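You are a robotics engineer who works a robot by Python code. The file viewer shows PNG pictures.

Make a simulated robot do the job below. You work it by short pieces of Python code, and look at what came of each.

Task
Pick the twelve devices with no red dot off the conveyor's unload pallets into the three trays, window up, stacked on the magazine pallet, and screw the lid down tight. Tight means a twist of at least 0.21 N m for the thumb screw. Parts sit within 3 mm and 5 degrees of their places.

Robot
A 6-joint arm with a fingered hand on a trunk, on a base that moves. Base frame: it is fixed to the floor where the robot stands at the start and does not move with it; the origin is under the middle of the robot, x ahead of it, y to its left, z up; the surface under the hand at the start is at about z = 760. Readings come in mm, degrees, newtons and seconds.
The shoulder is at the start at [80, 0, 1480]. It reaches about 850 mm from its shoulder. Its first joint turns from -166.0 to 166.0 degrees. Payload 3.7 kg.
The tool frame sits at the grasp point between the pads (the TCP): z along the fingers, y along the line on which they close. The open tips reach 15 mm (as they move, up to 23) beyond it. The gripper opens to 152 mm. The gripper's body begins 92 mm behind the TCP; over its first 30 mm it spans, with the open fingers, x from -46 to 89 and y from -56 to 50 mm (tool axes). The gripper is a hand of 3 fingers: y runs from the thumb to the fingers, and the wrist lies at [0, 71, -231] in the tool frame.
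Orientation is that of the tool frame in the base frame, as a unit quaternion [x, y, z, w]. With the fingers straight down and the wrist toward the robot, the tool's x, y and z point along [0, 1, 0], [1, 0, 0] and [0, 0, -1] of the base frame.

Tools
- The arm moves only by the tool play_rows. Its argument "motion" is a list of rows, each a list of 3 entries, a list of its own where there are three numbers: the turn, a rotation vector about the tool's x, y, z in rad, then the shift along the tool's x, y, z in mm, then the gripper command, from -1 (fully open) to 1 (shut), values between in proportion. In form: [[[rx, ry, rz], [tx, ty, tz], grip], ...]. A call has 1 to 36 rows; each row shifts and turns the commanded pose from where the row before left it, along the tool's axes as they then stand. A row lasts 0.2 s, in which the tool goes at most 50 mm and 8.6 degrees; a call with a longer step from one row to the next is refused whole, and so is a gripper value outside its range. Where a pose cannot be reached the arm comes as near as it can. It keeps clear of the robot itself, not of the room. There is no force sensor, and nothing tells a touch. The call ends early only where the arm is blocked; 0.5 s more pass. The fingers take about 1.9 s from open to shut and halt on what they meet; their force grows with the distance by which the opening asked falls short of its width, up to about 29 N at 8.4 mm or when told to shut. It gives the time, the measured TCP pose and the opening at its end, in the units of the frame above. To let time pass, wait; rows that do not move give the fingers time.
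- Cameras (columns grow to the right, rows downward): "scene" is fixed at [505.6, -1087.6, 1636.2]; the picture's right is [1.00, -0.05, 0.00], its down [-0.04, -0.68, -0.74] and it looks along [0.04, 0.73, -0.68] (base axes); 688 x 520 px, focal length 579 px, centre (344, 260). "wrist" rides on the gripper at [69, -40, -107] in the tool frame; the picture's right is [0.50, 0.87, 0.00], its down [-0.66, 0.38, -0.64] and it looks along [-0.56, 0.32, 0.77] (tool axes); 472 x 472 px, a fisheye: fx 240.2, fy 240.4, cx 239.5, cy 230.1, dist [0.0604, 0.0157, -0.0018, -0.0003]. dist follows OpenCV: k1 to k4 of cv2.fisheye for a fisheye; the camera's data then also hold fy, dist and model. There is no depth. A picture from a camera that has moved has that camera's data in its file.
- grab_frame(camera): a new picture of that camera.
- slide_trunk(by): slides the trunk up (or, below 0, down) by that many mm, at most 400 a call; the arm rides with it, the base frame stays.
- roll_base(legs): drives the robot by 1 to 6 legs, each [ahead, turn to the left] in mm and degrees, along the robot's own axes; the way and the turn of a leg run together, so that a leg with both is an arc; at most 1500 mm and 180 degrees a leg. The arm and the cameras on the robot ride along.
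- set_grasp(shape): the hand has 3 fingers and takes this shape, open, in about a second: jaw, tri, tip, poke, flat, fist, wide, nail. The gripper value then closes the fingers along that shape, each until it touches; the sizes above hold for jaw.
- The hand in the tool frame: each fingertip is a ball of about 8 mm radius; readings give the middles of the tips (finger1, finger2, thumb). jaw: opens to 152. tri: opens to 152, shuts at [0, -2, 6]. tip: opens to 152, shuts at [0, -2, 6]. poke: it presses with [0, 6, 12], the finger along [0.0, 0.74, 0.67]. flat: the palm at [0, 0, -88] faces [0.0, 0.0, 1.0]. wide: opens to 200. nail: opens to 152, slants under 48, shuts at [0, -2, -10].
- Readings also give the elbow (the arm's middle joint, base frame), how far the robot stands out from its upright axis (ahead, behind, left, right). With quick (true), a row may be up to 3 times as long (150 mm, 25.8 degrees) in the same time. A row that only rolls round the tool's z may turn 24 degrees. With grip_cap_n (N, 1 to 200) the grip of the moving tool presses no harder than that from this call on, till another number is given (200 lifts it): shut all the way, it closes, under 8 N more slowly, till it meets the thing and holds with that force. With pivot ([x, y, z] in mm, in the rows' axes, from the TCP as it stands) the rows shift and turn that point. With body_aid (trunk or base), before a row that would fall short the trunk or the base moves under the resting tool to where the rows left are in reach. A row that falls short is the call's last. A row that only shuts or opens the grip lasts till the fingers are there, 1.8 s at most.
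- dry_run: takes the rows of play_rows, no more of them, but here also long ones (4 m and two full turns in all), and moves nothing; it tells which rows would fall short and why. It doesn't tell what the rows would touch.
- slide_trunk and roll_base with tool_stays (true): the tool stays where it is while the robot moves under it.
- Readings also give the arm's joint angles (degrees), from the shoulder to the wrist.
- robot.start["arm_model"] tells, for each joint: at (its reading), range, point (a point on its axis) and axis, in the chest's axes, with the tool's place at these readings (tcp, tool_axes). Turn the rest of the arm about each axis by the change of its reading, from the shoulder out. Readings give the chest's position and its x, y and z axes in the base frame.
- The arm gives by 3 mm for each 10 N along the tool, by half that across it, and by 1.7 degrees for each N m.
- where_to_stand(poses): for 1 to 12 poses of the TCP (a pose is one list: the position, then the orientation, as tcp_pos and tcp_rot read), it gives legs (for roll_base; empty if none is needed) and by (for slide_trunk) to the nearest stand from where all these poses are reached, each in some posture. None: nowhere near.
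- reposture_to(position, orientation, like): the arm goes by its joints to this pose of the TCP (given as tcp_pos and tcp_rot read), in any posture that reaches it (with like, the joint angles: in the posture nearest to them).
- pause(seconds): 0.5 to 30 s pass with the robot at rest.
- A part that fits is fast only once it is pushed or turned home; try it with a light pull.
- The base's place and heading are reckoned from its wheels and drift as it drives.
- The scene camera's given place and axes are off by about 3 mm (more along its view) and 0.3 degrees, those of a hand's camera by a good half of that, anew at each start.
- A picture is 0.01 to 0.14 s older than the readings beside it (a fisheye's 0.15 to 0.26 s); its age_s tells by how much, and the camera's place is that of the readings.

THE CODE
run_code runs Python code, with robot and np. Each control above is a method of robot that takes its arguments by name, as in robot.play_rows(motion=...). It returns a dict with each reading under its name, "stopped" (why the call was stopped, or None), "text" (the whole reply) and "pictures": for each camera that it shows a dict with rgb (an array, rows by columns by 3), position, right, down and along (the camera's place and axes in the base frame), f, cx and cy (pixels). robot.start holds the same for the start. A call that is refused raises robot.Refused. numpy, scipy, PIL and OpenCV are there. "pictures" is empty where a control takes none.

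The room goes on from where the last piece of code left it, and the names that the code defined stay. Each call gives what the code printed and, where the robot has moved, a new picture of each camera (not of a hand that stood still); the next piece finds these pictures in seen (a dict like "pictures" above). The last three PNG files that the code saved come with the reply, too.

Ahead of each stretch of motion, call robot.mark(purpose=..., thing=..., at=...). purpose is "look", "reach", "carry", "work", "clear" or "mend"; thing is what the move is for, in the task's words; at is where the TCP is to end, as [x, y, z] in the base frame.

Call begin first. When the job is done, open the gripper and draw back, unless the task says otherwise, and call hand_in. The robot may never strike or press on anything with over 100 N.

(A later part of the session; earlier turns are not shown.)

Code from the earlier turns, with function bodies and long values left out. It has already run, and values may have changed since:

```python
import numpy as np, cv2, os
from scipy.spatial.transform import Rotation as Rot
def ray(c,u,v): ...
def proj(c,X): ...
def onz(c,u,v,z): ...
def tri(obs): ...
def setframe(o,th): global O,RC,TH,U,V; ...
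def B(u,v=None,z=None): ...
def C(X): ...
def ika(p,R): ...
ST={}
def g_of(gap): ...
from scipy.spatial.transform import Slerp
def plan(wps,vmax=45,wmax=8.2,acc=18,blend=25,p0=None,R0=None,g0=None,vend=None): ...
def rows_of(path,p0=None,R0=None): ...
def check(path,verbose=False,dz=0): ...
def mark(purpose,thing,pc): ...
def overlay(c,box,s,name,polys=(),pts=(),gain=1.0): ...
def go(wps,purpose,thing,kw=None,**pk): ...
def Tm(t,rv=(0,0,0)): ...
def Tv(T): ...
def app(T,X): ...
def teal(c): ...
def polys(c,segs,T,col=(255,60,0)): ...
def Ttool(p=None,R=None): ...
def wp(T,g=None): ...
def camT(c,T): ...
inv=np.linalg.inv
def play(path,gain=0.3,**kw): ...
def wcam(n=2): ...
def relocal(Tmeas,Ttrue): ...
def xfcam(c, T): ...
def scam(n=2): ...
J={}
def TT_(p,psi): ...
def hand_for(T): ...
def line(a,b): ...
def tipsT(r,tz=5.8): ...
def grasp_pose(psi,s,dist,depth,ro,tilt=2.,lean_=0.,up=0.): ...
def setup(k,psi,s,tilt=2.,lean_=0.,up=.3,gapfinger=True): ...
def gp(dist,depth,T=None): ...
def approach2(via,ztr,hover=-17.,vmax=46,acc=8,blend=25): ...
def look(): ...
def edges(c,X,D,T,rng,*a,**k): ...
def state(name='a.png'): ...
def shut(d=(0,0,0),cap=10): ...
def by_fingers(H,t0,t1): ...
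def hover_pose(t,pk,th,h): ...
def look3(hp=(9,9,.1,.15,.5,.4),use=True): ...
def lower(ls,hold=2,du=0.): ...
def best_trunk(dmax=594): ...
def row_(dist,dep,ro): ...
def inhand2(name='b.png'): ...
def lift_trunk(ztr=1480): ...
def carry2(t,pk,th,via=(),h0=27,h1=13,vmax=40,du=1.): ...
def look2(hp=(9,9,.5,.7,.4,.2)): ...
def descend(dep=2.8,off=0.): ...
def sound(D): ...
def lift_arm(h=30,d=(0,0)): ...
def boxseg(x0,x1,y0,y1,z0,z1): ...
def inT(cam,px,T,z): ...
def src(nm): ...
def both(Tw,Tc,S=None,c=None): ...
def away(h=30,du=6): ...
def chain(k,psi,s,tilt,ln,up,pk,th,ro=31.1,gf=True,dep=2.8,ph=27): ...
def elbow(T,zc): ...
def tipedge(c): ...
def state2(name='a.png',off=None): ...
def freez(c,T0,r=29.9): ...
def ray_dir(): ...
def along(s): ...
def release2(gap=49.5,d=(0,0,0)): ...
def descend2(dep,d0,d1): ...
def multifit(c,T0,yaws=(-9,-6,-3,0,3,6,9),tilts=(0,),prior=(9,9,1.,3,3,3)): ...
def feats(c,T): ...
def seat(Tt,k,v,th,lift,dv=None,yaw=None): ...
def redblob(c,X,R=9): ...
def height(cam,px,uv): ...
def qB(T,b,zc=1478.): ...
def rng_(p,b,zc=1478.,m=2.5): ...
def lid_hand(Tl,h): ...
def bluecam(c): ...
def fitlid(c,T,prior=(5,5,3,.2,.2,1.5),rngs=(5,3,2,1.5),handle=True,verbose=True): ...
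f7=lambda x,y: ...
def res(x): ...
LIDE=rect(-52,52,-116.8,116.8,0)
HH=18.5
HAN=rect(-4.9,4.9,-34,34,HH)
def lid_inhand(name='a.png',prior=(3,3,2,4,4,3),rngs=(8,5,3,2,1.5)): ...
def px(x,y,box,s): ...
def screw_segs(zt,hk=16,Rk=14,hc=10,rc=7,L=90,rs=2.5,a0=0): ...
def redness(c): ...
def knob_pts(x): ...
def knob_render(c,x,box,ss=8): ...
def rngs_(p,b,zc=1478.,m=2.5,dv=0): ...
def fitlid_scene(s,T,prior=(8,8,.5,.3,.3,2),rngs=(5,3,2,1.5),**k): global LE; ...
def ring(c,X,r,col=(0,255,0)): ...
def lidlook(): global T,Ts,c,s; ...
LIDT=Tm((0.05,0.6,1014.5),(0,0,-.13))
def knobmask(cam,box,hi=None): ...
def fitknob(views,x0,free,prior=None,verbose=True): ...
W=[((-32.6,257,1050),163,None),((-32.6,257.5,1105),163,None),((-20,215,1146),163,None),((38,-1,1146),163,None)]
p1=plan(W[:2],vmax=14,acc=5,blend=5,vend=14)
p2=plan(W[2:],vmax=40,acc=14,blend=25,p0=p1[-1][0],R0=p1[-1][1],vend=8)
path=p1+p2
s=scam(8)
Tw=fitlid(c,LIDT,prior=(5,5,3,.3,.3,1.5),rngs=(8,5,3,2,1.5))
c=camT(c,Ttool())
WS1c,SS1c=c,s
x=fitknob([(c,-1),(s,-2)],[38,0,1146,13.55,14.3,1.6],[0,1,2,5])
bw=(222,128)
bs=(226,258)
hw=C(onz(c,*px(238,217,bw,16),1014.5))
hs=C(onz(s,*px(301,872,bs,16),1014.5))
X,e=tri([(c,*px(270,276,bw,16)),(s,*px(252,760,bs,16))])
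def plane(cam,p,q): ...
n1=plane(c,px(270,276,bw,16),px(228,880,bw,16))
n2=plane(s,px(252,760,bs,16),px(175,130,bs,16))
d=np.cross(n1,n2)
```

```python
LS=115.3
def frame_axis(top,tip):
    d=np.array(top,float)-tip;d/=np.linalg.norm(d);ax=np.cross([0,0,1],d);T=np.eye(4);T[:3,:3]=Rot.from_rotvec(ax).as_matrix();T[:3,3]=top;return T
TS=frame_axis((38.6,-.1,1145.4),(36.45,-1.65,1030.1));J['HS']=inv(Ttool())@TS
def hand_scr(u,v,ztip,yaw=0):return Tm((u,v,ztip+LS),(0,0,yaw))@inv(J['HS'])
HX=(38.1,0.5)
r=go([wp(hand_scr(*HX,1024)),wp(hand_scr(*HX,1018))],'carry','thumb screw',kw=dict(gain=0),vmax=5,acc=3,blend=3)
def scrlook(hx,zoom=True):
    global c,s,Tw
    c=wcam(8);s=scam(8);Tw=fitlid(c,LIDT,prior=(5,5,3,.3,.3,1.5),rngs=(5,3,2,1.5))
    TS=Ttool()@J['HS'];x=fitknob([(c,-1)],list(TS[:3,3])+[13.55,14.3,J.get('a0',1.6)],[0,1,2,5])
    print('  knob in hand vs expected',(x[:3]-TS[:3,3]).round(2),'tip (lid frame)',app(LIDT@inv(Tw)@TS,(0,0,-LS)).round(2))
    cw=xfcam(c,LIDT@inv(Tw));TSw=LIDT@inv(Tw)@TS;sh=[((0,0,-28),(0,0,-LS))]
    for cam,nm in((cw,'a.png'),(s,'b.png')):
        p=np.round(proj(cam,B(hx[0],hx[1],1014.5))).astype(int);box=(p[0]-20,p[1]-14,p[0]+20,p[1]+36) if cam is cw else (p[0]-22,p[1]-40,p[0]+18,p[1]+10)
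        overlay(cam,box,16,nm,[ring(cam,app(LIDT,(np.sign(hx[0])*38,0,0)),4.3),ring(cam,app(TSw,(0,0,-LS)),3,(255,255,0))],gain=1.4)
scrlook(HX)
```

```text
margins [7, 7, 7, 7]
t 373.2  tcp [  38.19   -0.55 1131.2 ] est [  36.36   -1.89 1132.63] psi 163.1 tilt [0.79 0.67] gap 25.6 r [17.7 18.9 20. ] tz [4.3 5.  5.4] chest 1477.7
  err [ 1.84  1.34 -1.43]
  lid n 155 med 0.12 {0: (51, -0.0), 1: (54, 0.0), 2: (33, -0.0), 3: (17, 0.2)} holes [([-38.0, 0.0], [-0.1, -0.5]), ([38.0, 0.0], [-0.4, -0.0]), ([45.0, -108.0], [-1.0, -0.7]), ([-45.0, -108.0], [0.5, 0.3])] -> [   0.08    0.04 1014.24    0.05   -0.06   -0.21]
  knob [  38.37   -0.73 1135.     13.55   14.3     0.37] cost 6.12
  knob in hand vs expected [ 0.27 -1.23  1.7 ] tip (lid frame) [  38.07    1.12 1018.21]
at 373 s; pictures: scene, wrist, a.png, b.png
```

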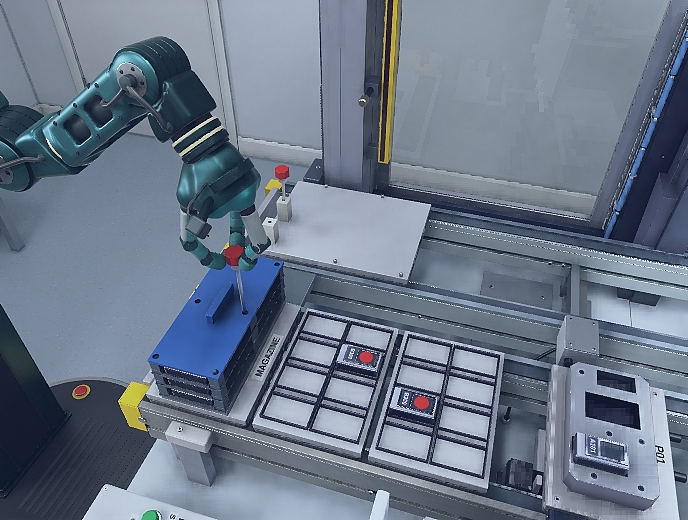

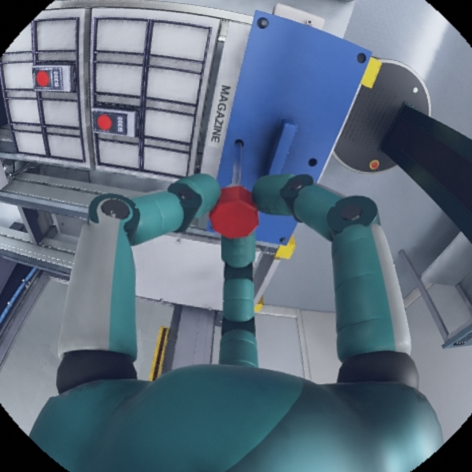

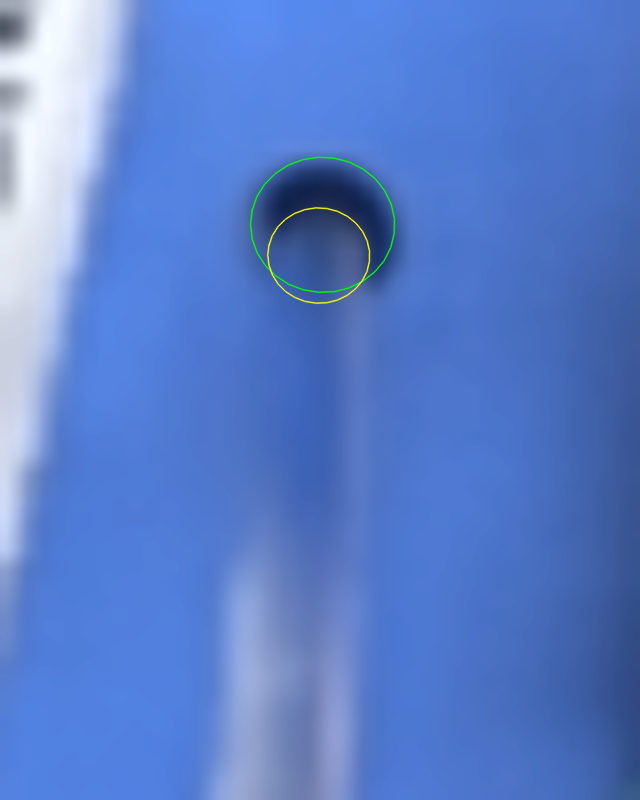

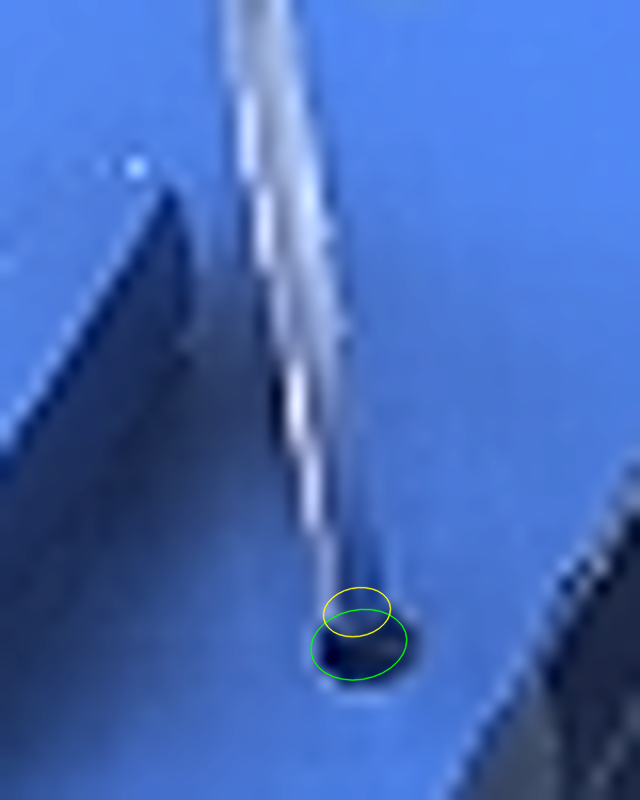

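```python
relocal(Tw,LIDT)
def feed(hx,z,vmax=5):
    z0=C(ST['pm'])[2]-C(ST['p'])[2];t0=np.array(ST['r']['fingertips'])[:,2]
    r=go([wp(hand_scr(*hx,z))],'carry','thumb screw',kw=dict(gain=0),vmax=vmax,acc=3)
    lag=C(ST['pm'])[2]-C(ST['p'])[2]-z0;dt=np.array(ST['r']['fingertips'])[:,2]-t0;print('  lag',round(lag,1),'tips dz',dt.round(1))
    return lag<1.5 and abs(dt).max()<.7
ok=feed((38.1,.3),1006,4)
if ok: ok=feed((38.1,.5),980,6)
scrlook(HX)
```

```text
margins [8, 8, 8, 8]
t 374.5  tcp [  38.66   -1.23 1119.1 ] est [  36.36   -2.09 1120.63] psi 163.1 tilt [0.79 0.67] gap 26.4 r [17.7 18.9 20. ] tz [4.3 5.  5.4] chest 1477.7
  err [ 2.3   0.86 -1.53]
  lag 0.1 tips dz [0. 0. 0.]
margins [8, 8, 8, 8, 9, 9]
t 376.2  tcp [  37.65   -0.22 1093.  ] est [  36.36   -1.89 1094.63] psi 163.1 tilt [0.79 0.67] gap 26.4 r [17.7 18.9 20. ] tz [4.3 5.  5.4] chest 1477.7
  err [ 1.29  1.68 -1.63]
  lag -0.1 tips dz [0. 0. 0.]
  lid n 161 med 0.13 {0: (53, 0.0), 1: (58, -0.0), 2: (31, 0.0), 3: (19, 0.2)} holes [([38.0, 0.0], [-0.4, 0.2]), ([45.0, -108.0], [-1.1, -0.6]), ([-45.0, -108.0], [1.0, 0.6])] -> [  -0.16    1.08 1015.02   -0.14   -0.1    -0.17]
  knob [  38.27   -0.47 1097.04   13.55   14.3     0.88] cost 4.74
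  knob in hand vs expected [ 0.17 -0.97  1.74] tip (lid frame) [ 38.24   0.13 979.42]
at 376 s; pictures: scene, wrist, a.png, b.png
```

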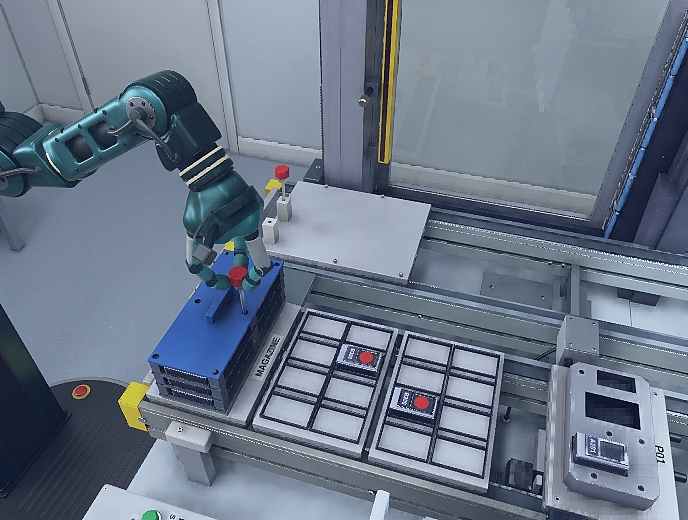

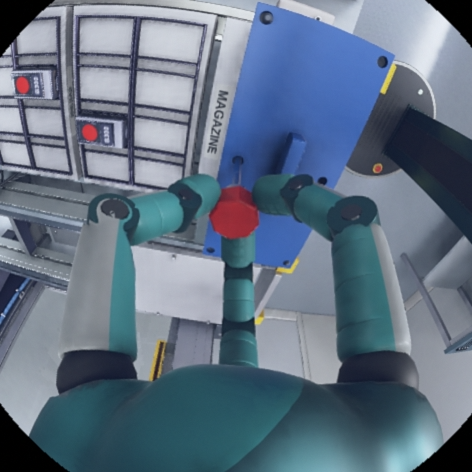

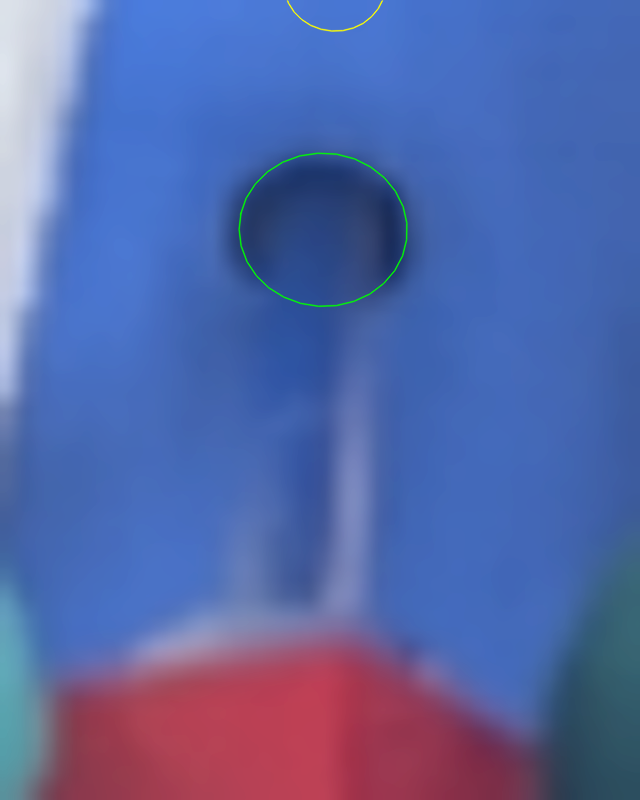

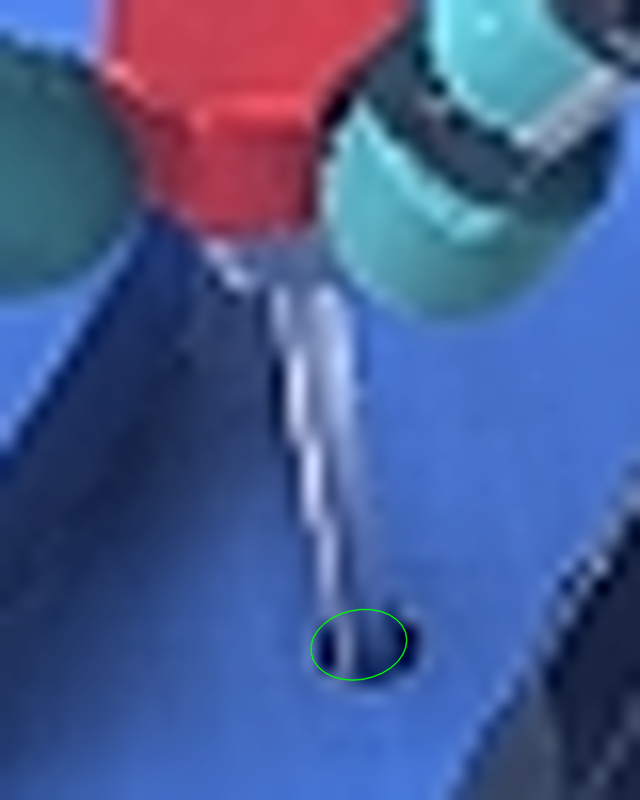

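```python
relocal(Tw,LIDT)
ok=feed((38.1,.4),954,6)
if ok: ok=feed((38.1,.3),930.5,5)
scrlook(HX)
overlay(s,(200,260,280,340),12,'b.png',gain=1.4);overlay(c,(150,130,330,290),6,'a.png',gain=1.3)
```

```text
margins [9, 9, 9, 9, 10, 10]
t 377.9  tcp [  38.39    0.37 1065.4 ] est [  36.36   -1.99 1068.63] psi 163.1 tilt [0.71 0.75] gap 26.4 r [17.7 18.9 20. ] tz [4.3 5.  5.4] chest 1477.7
  err [ 2.04  2.37 -3.23]
  lag -2.2 tips dz [0. 0. 0.]
margins [10, 10, 10, 10, 10, 11]
t 379.6  tcp [  38.54   -0.32 1044.6 ] est [  36.36   -2.09 1045.13] psi 163.1 tilt [0.71 0.75] gap 26.7 r [17.7 18.9 20. ] tz [4.3 5.  5.4] chest 1477.7
  err [ 2.18  1.77 -0.53]
  lag 2.7 tips dz [0. 0. 0.]
  lid n 149 med 0.12 {0: (46, -0.1), 1: (59, 0.0), 2: (22, -0.1), 3: (22, 0.0)} holes [([38.0, 0.0], [1.8, -11.2]), ([-45.0, -108.0], [1.2, 0.9])] -> [  -0.69    0.11 1014.94   -0.24   -0.17   -0.14]
  knob [  38.08   -0.61 1047.75   13.55   14.3     2.02] cost 4.85
  knob in hand vs expected [-0.02 -0.91  1.95] tip (lid frame) [ 38.59   1.15 929.95]
at 380 s; pictures: scene, wrist, b.png, a.png
```

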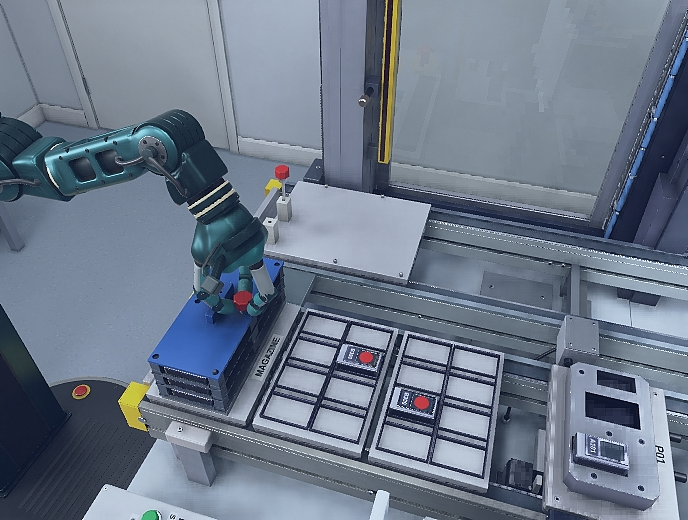

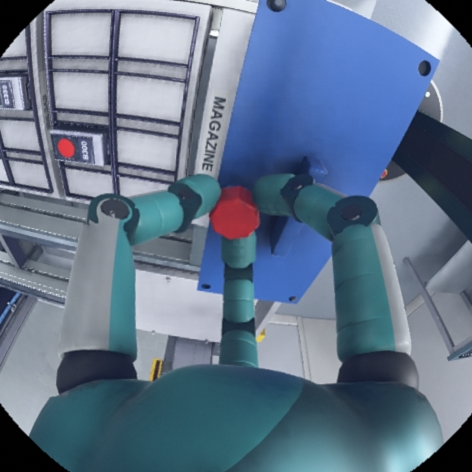

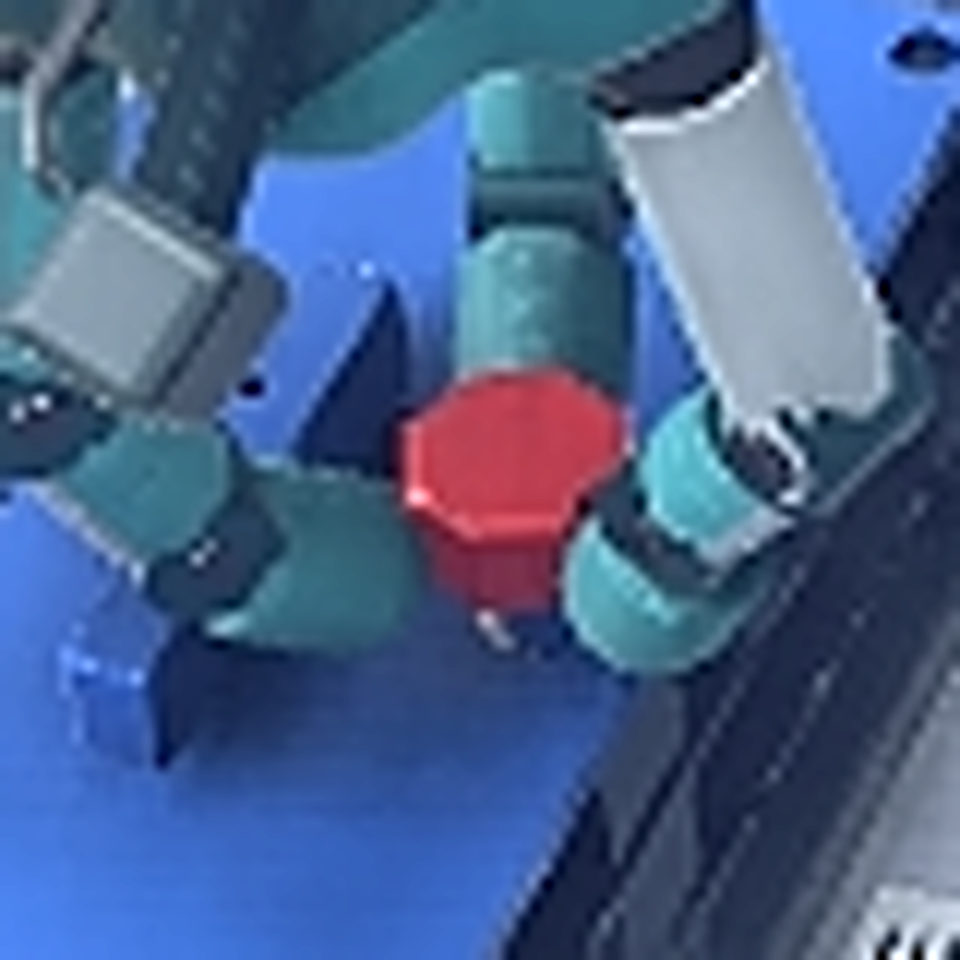

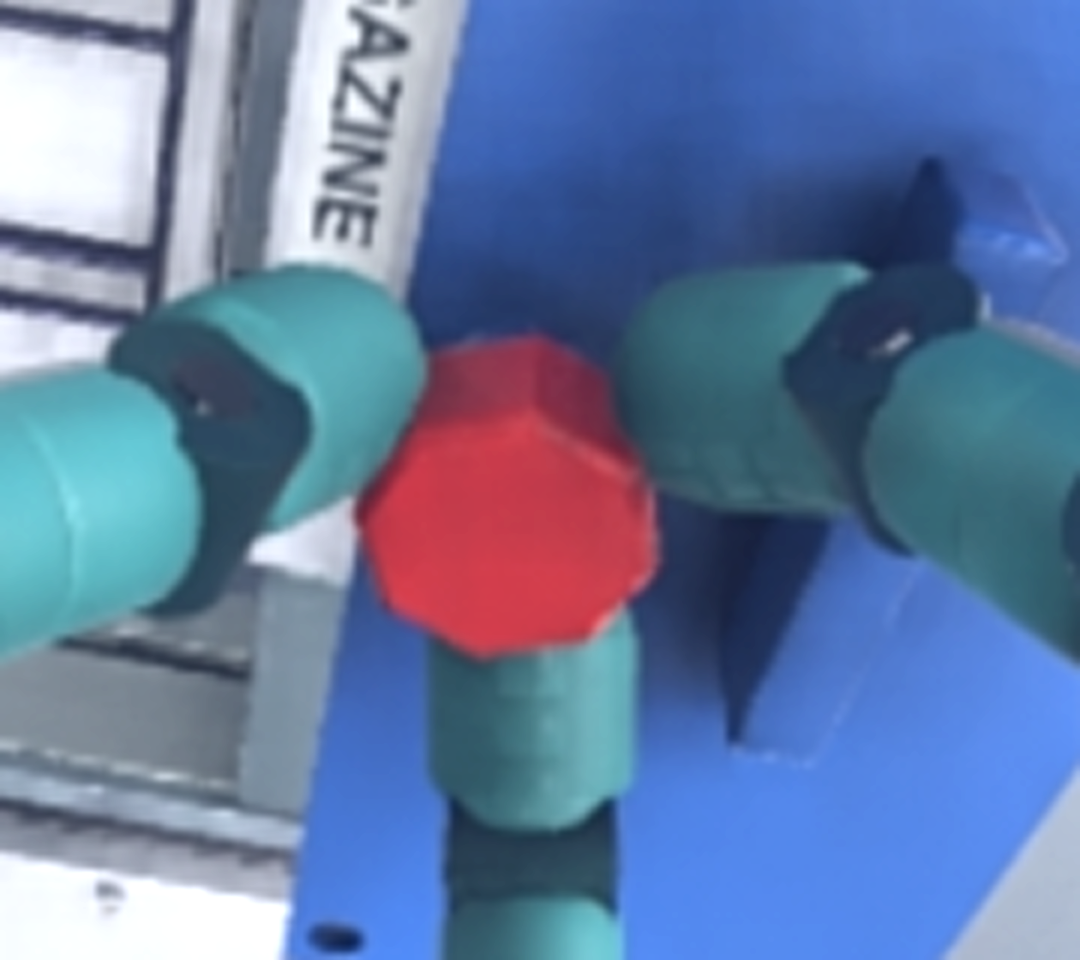

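```python
relocal(Tw,LIDT);c=camT(c,Ttool());WS1d,SS1d=c,s
def tool_rz(X):
    t=app(inv(Ttool()),C(X));a=np.radians(30);e=np.array([np.cos(a),np.sin(a)]);return np.round([t[:2]@e,t[:2]@[-e[1],e[0]],t[2]],1)
overlay(c,(240,150,420,300),6,'a.png',gain=1.5);overlay(s,(185,265,245,325),16,'b.png',polys(s,HAN,LIDT,(255,255,0)),gain=1.5)
print(HAN,HH);print(ST['r']['fingertips'],Tv(Ttool()))
overlay(SS1c,(170,210,240,280),14,'c.png',gain=1.5)
```

```text
[((-4.9, -34, 18.5), (4.9, -34, 18.5)), ((4.9, -34, 18.5), (4.9, 34, 18.5)), ((4.9, 34, 18.5), (-4.9, 34, 18.5)), ((-4.9, 34, 18.5), (-4.9, -34, 18.5))] 18.5
[[15.4, 8.8, 4.3], [-16.7, 8.9, 5.0], [0.6, -20.0, 5.4]] [  37.18   -1.72 1044.57 -106.47  143.79    0.46]
at 380 s; pictures: a.png, b.png, c.png
```

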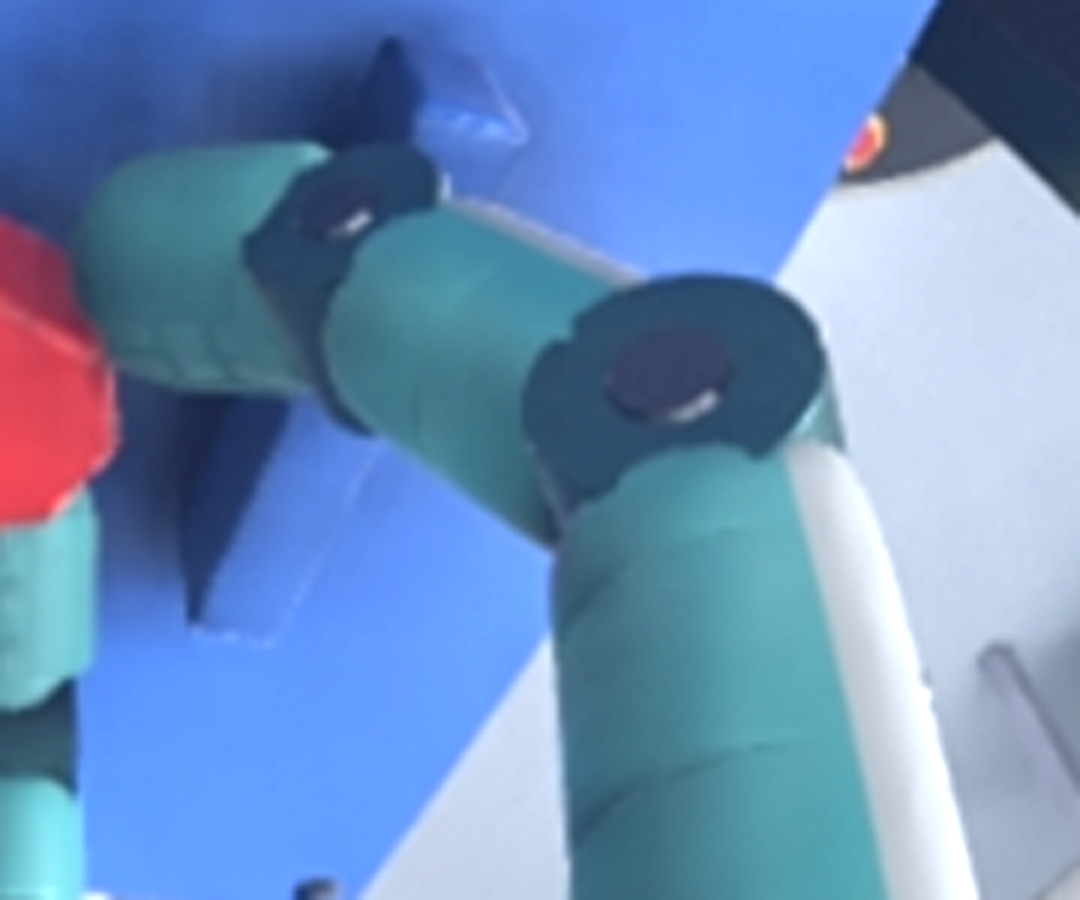

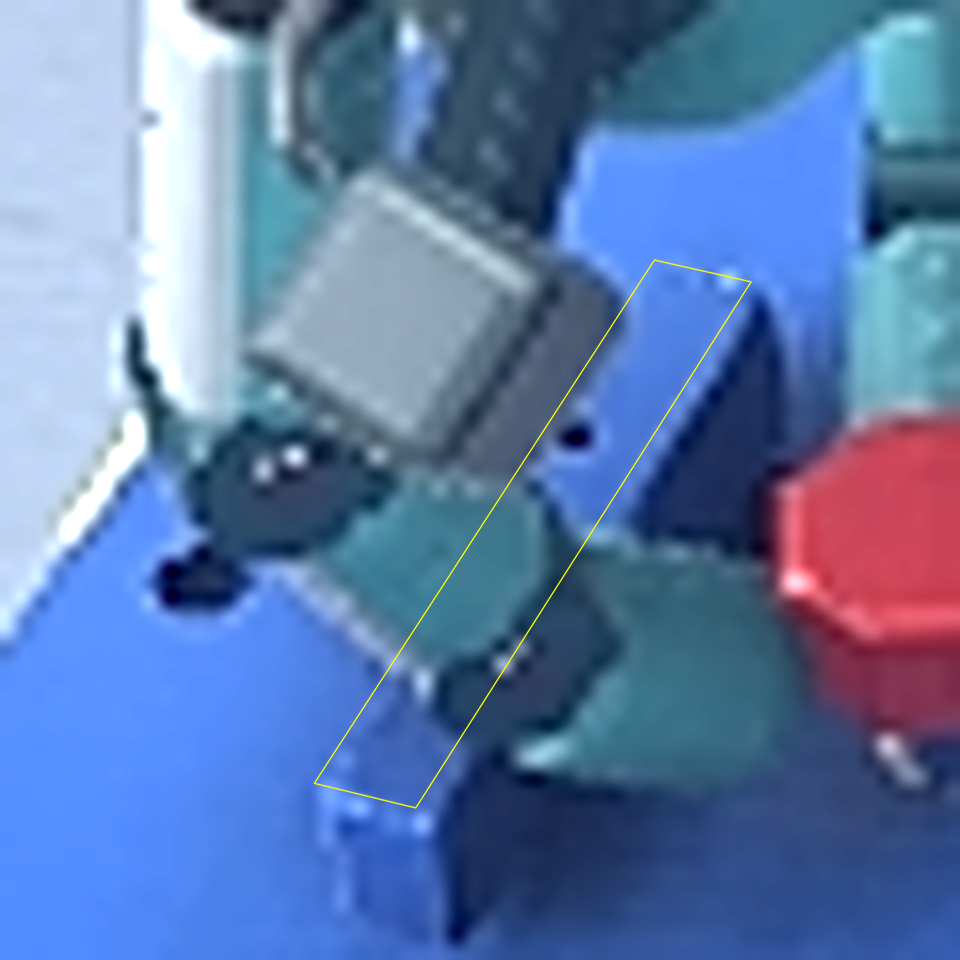

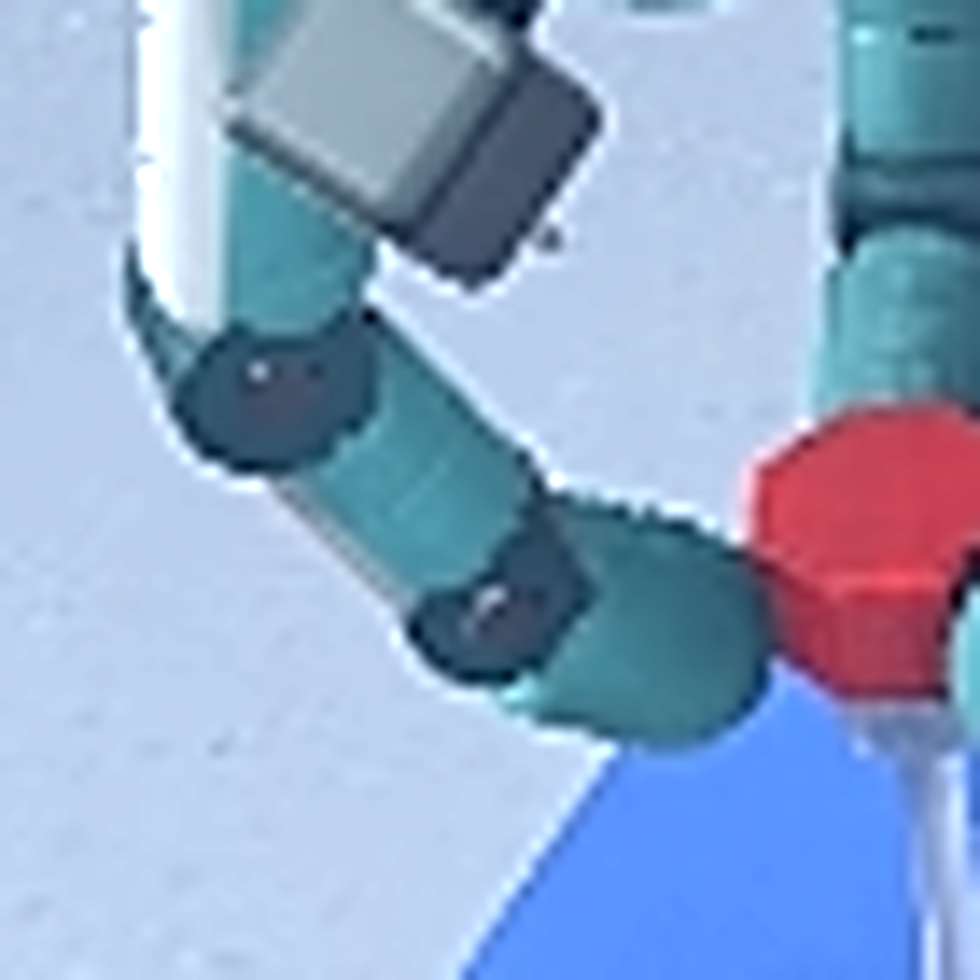

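```python
bw=(240,150);bs=(185,265)
for nm,pw,ps in [('DIP',(335,208),(530,672)),('PIP',(668,375),(292,485)),('corner',(330,146),(518,762)),('dark corner',(245,240),(620,635))]:
    X,e=tri([(c,*px(*pw,bw,6)),(s,*px(*ps,bs,16))]);print(nm,C(X).round(1),tool_rz(X),e.round(2))
X,e=tri([(c,*px(415,118,bw,6)),(s,*px(432,822,bs,16))]);print('handle',C(X),e)
X,e=tri([(c,*px(192,628,bw,6)),(s,*px(755,300,bs,16))]);print('handle',C(X),e)
print(C(onz(s,*px(456,940,bs,16),1014.5)),C(onz(c,*px(392,38,bw,6),1014.5)))
```

```text
DIP [  17.3  -31.3 1052. ] [34.6 -8.1 -8.1] [0.61 0.61]
PIP [   7.7  -44.  1085.8] [ 49.6 -10.7 -42.2] [0.67 0.67]
corner [  14.6  -30.9 1039.4] [36.5 -6.   4.4] [0. 0.]
dark corner [  24.3  -28.  1054.9] [ 27.1 -10.3 -10.9] [1. 1.]
handle [   4.11  -30.77 1028.05] [0.23 0.23]
handle [   5.55   33.96 1032.13] [0.59 0.59]
[   5.21  -32.41 1014.5 ] [   3.99  -33.09 1014.5 ]
at 380 s; pictures: none, as the robot has not moved
```

```python
HH=16.;HAN=[((a_[0],a_[1],16.),(b_[0],b_[1],16.)) for a_,b_ in HAN]
ok=feed((38.3,.6),927.5,2.5)
def klook(hx,a0=None,pic=True):
    """knob pose in the lid's (map) frame from both cameras"""
    global c,s,Tw,KX
    c=wcam(8);s=scam(8);Tw=fitlid(c,LIDT,prior=(5,5,3,.3,.3,1.5),rngs=(5,3,2,1.5),verbose=False)
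    cw=xfcam(c,LIDT@inv(Tw));Tt=LIDT@inv(Tw)@Ttool();z0=J.get('zk',1044.)
    fits=[fitknob([(cw,-1)],[hx[0],hx[1],z0,13.55,14.3,a],[0,1,2,5],verbose=False) for a in ((0,15,30) if a0 is None else (a0,))]
    def cost(x):
        p=proj(cw,B(knob_pts(x)));box=np.r_[np.floor(p.min(0))-7,np.ceil(p.max(0))+8].astype(int)
        ok=1.-cv2.dilate(teal(cw).astype(np.uint8),np.ones((5,5),np.uint8))[box[1]:box[3],box[0]:box[2]]
        return (((knob_render(cw,x,box)-knobmask(cw,box))*ok)**2).sum()
    x=min(fits,key=cost);x2=fitknob([(cw,-1),(s,-2)],x,[0,1,2],verbose=False);xs=fitknob([(s,-1)],[hx[0],hx[1],z0,13.55,14.3,x[5]],[0,2],verbose=False)
    KX=x;J['zk']=x2[2];J['Tt']=Tt
    print('  lid',Tv(Tw),'tool',Tt[:3,3].round(2),'\n  knob wrist',x[[0,1,2]].round(2),'a0 %.1f'%(x[5]%45),'both',x2[:3].round(2),'scene',xs[:3].round(2))
    if pic:
        overlay(cw,(130,110,350,290),5,'a.png',polys(cw,screw_segs(x[2],14.3,13.55,11,a0=x[5])[:24],Tm((x[0],x[1],0)),(0,255,0)),gain=1.3)
        p=np.round(proj(s,B(hx[0],hx[1],1030))).astype(int);overlay(s,(p[0]-45,p[1]-40,p[0]+45,p[1]+30),11,'b.png',gain=1.4)
    return x
x=klook(HX)
```

```text
margins [11, 11]
t 380.5  tcp [  36.24    0.44 1041.1 ] est [  36.56   -1.79 1042.13] psi 163.2 tilt [1.37 0.28] gap 26.7 r [17.7 20.1 20. ] tz [4.3 5.5 5.4] chest 1477.9
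  err [-0.32  2.23 -1.03]
  lag -1.1 tips dz [0.  0.5 0. ]
  lid [   1.39   -0.22 1014.64   -0.02    0.06   -0.22] tool [  35.18   -0.92 1042.03] 
  knob wrist [  36.6     1.02 1045.12] a0 3.4 both [  36.6     1.13 1044.99] scene [  38.02    0.5  1046.45]
at 380 s; pictures: scene, wrist, a.png, b.png
```

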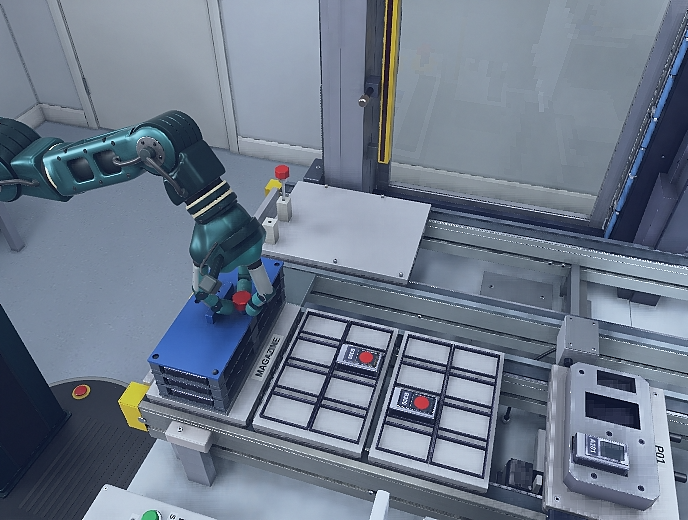

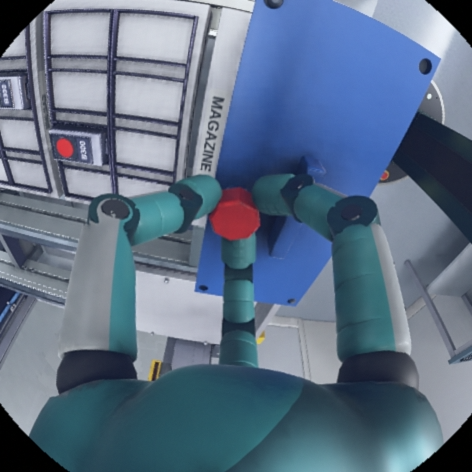

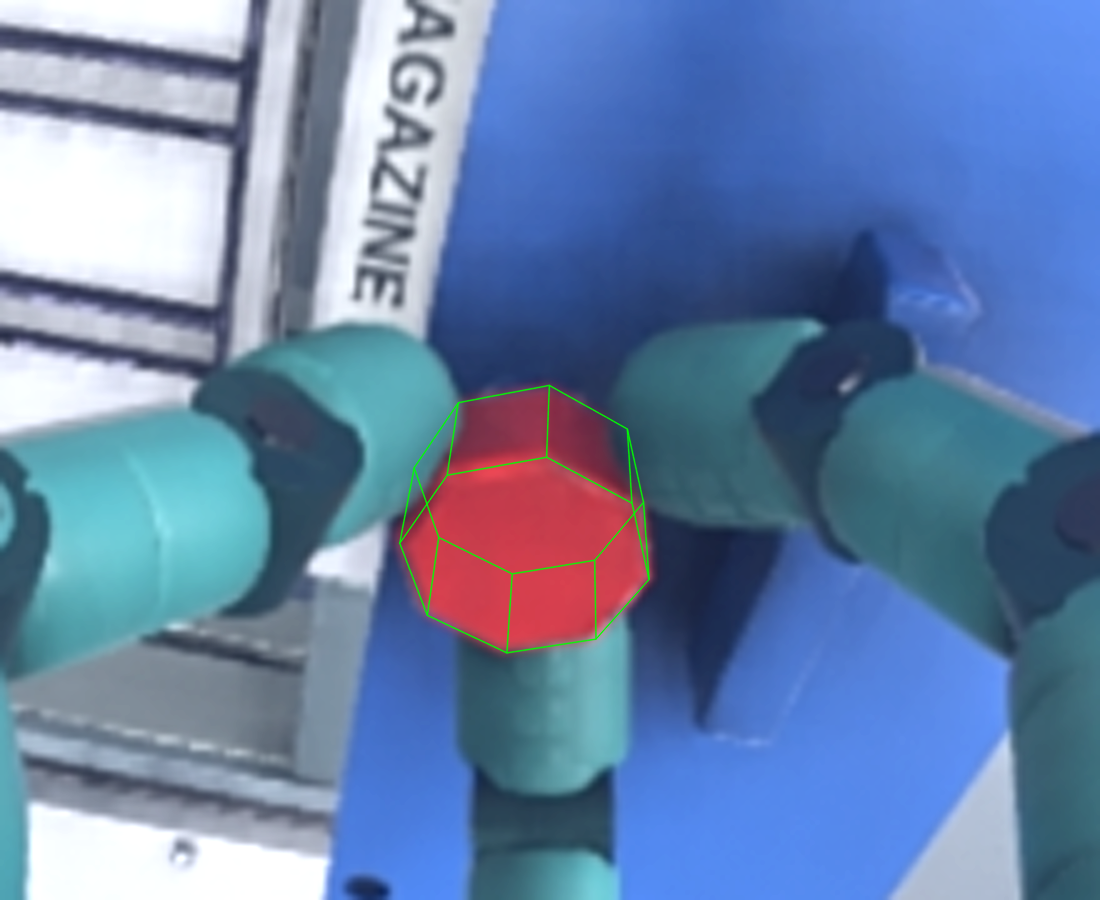

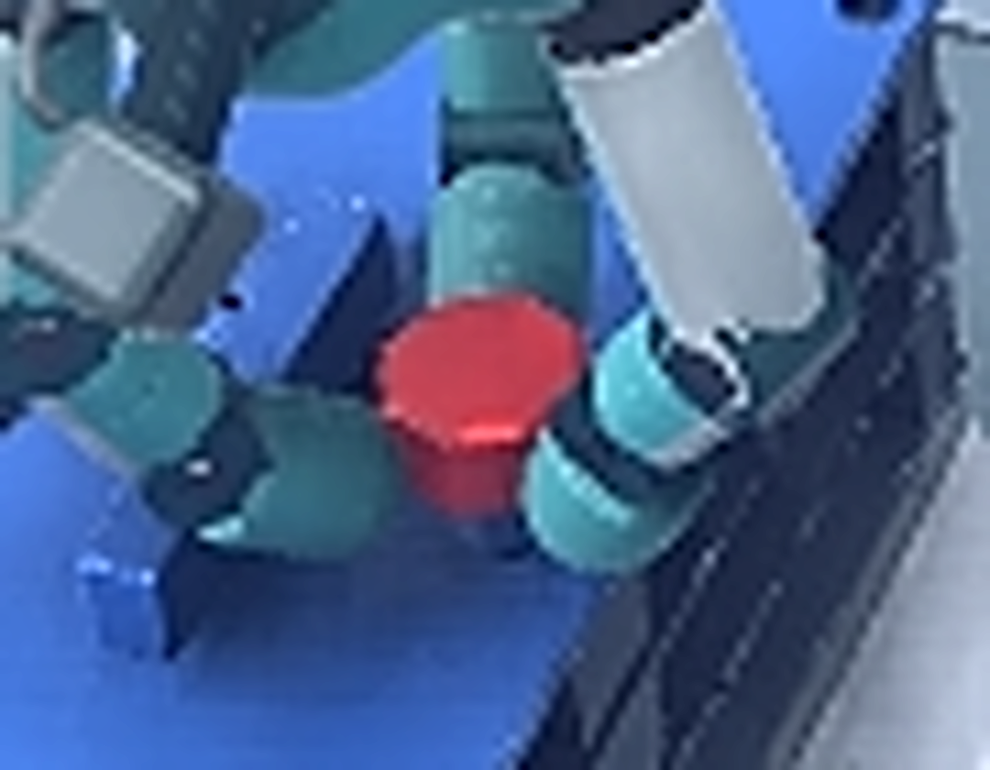

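```python
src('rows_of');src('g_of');print(C(ST['cp']),np.degrees(np.arctan2((RC.T@ST['cR'])[1,0],(RC.T@ST['cR'])[0,0])))
def turnpath(T0,piv,deg,dz=0,wmax=8.2,acc=3.5,g=None):
    N=1
    while True:
        v=np.minimum(wmax,np.minimum(acc*(np.arange(N)+1),acc*(N-np.arange(N))))
        if v.sum()>=abs(deg):break
        N+=1
    f=np.cumsum(v)/v.sum();a=np.array([piv[0],piv[1],0.]);out=[]
    for k in f:
        T=Tm(a+[0,0,dz*k],(0,0,deg*k))@Tm(-a)@T0;out.append((B(T[:3,3]),RC@T[:3,:3],ST['g'] if g is None else g))
    return out
path=turnpath(Ttool(),(37.96,-.84),-85,dz=-.2);print(check(path));print(robot.dry_run(motion=rows_of(path))['text'][:150])
d=[round(ika(ST['cR'].T@(p-ST['cp']),ST['cR'].T@R)[1]) for p,R,g in path];print(d)
```

```text
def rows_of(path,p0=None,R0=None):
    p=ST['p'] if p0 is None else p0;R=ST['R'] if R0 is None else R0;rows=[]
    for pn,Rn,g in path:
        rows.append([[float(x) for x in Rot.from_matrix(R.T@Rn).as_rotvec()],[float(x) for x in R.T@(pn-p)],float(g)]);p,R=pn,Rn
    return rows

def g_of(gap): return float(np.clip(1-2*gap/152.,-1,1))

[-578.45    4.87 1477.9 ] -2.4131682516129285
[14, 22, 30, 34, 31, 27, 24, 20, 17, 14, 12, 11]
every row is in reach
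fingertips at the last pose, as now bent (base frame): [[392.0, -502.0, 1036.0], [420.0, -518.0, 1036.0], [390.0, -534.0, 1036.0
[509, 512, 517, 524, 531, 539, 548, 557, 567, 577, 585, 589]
at 380 s; pictures: scene, wrist
```

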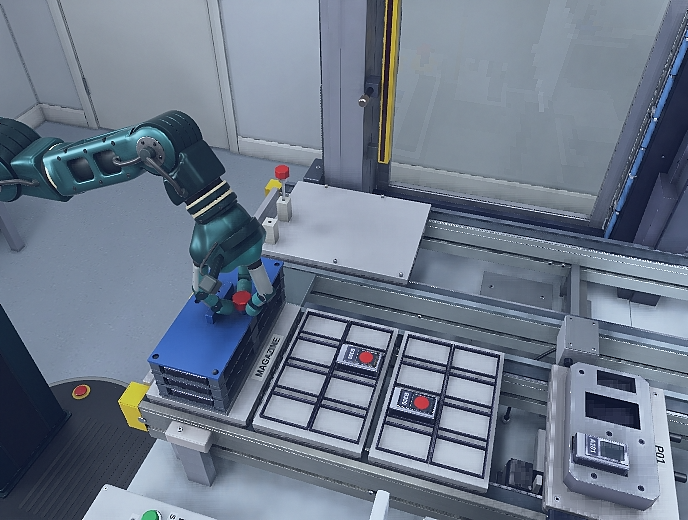

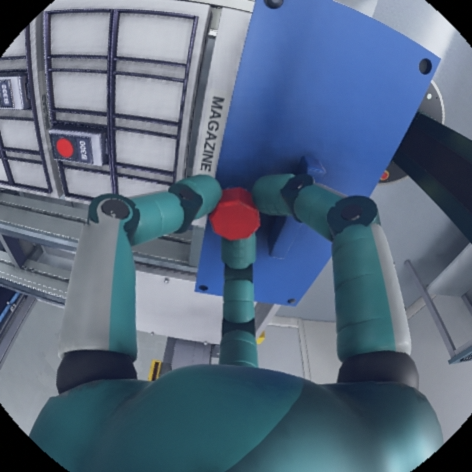

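```python
mark('work','thumb screw',tuple(C(path[-1][0])));r=play(path,gain=0)
x=klook(HX);TURN={1:85}
```

```text
t 383.4  tcp [  38.09    4.41 1041.4 ] est [  36.89    0.48 1041.93] psi 78.2 tilt [ 0.87 -0.97] gap 26.4 r [19.2 20.1 18.9] tz [4.4 5.5 4.8] chest 1478.0
  err [ 1.2   3.94 -0.53]
  lid [   1.71   -1.04 1014.44    0.18    0.89   -0.2 ] tool [  34.79    2.25 1042.52] 
  knob wrist [  37.25    1.17 1044.32] a0 8.7 both [  34.3     0.65 1048.66] scene [  32.96    0.5  1053.87]
at 383 s; pictures: scene, wrist, a.png, b.png
```

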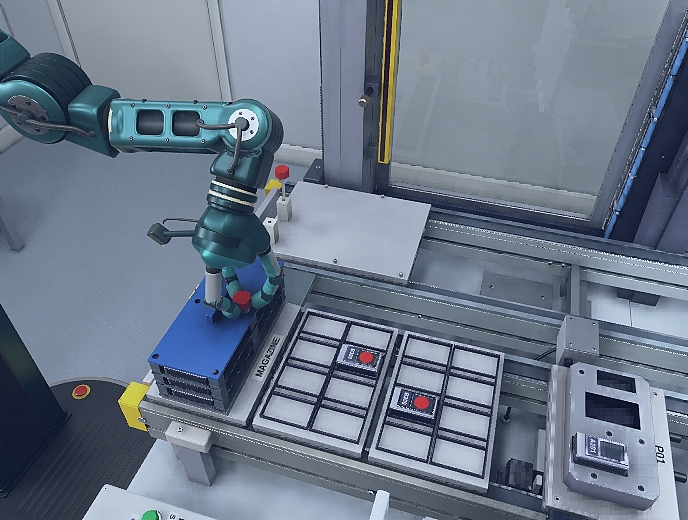

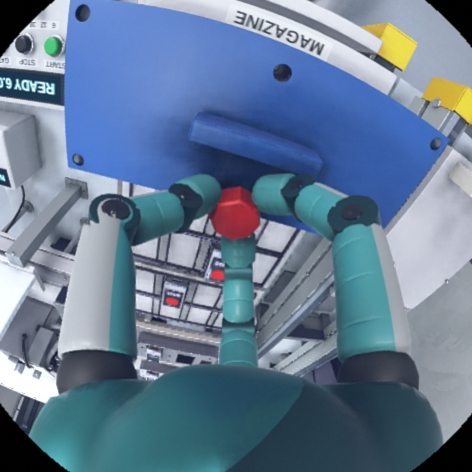

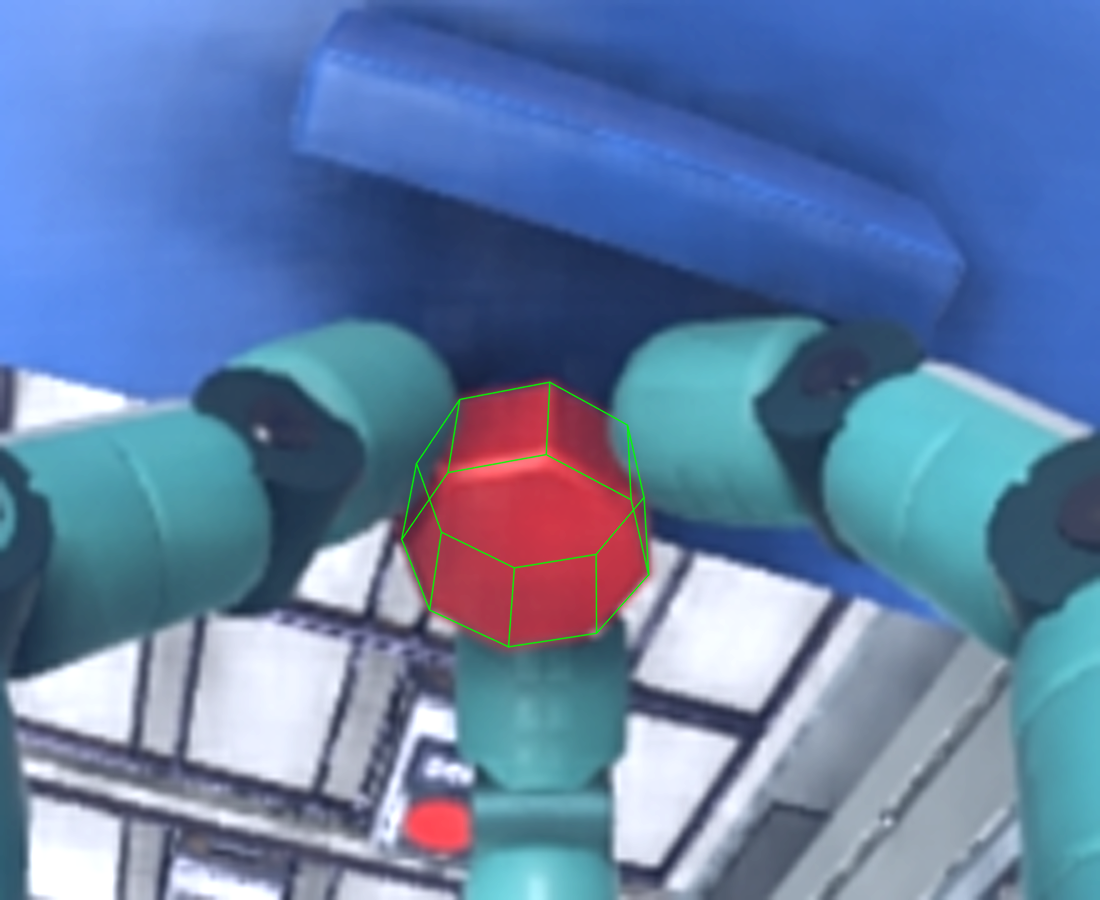

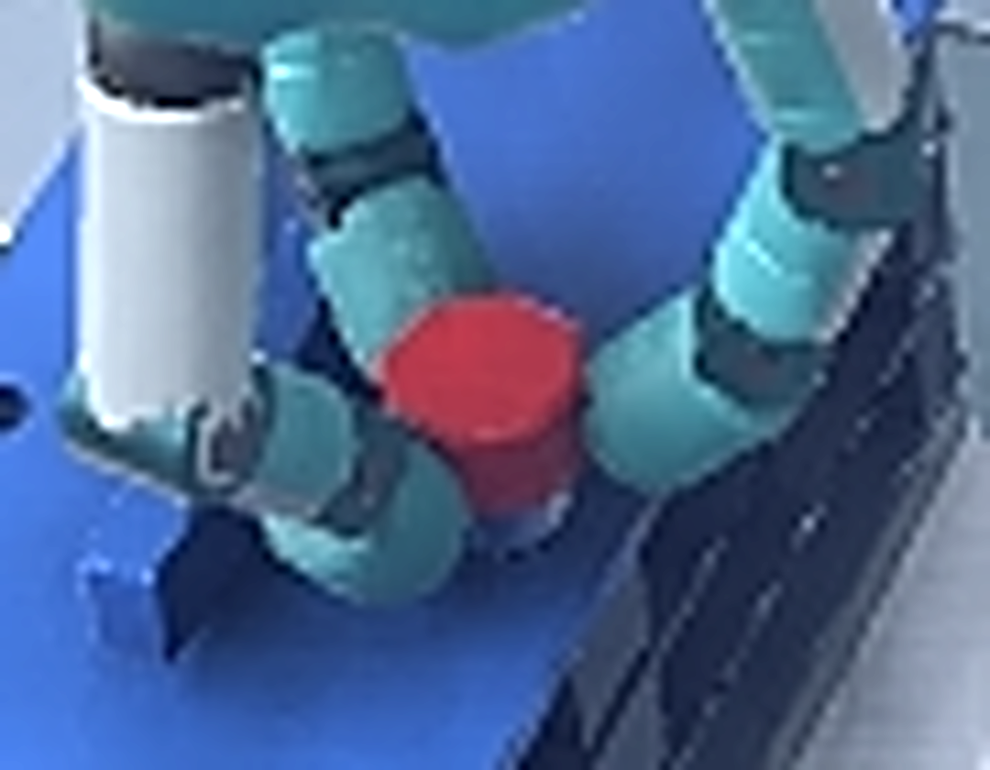

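```python
def hand_knob(hx,z,psi):
    a=np.radians(psi-60);return TT_((hx[0]-1.1*np.cos(a),hx[1]-1.1*np.sin(a),z),psi)
def swingpath(T0,T1,g,lift=8,wmax=8.2,acc=4.,edge=18.):
    ang=np.degrees(Rot.from_matrix(T0[:3,:3].T@T1[:3,:3]).magnitude());N=1
    while True:
        v=np.minimum(wmax,np.minimum(acc*(np.arange(N)+.6),acc*(N-np.arange(N)-.4)))
        if v.sum()>=ang:break
        N+=1
    f=np.cumsum(v)/v.sum();sl=Slerp([0,1],Rot.from_matrix([T0[:3,:3],T1[:3,:3]]));out=[];zt=max(T0[2,3],T1[2,3])+lift
    for k in f:
        k=min(k,1.);p=T0[:3,3]*(1-k)+T1[:3,3]*k
        w=np.sqrt(max(0,1-(1-min(1,min(k,1-k)*ang/edge))**2));zb=T0[2,3] if k<.5 else T1[2,3];p[2]=zb+(zt-zb)*w
        out.append((B(p),RC@sl(k).as_matrix(),g))
    return out
def reswing(hx,z,psi,gap=36,lift=7,**k):
    g=g_of(gap);path=[(ST['p'],ST['R'],g)]+swingpath(Ttool(),hand_knob(hx,z,psi),g,lift,**k)
    print(check(path));mark('reach','thumb screw',tuple(C(path[-1][0])));return play(path,gain=0)
HX=(38.0,.6)
r=reswing(HX,1046,168)
J['zk']=1044.5;x=klook(HX)
```

```text
[11, 10, 12, 15, 18, 22, 25, 28, 32, 31, 23, 14, 8, 5]
t 387.4  tcp [  40.18    1.02 1045.9 ] est [  38.34   -0.45 1046.  ] psi 168.1 tilt [ 0.26 -0.23] gap 35.0 r [26.1 25.7 25.6] tz [5.9 5.6 6.1] chest 1477.8
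  err [ 1.84  1.47 -0.1 ]
  lid [  -0.58    0.27 1013.99    0.02    0.03    0.92] tool [  38.94   -0.82 1046.53] 
  knob wrist [  35.62    3.05 1042.08] a0 13.4 both [  35.69    2.96 1042.5 ] scene [  37.82    0.6  1046.46]
at 387 s; pictures: scene, wrist, a.png, b.png
```

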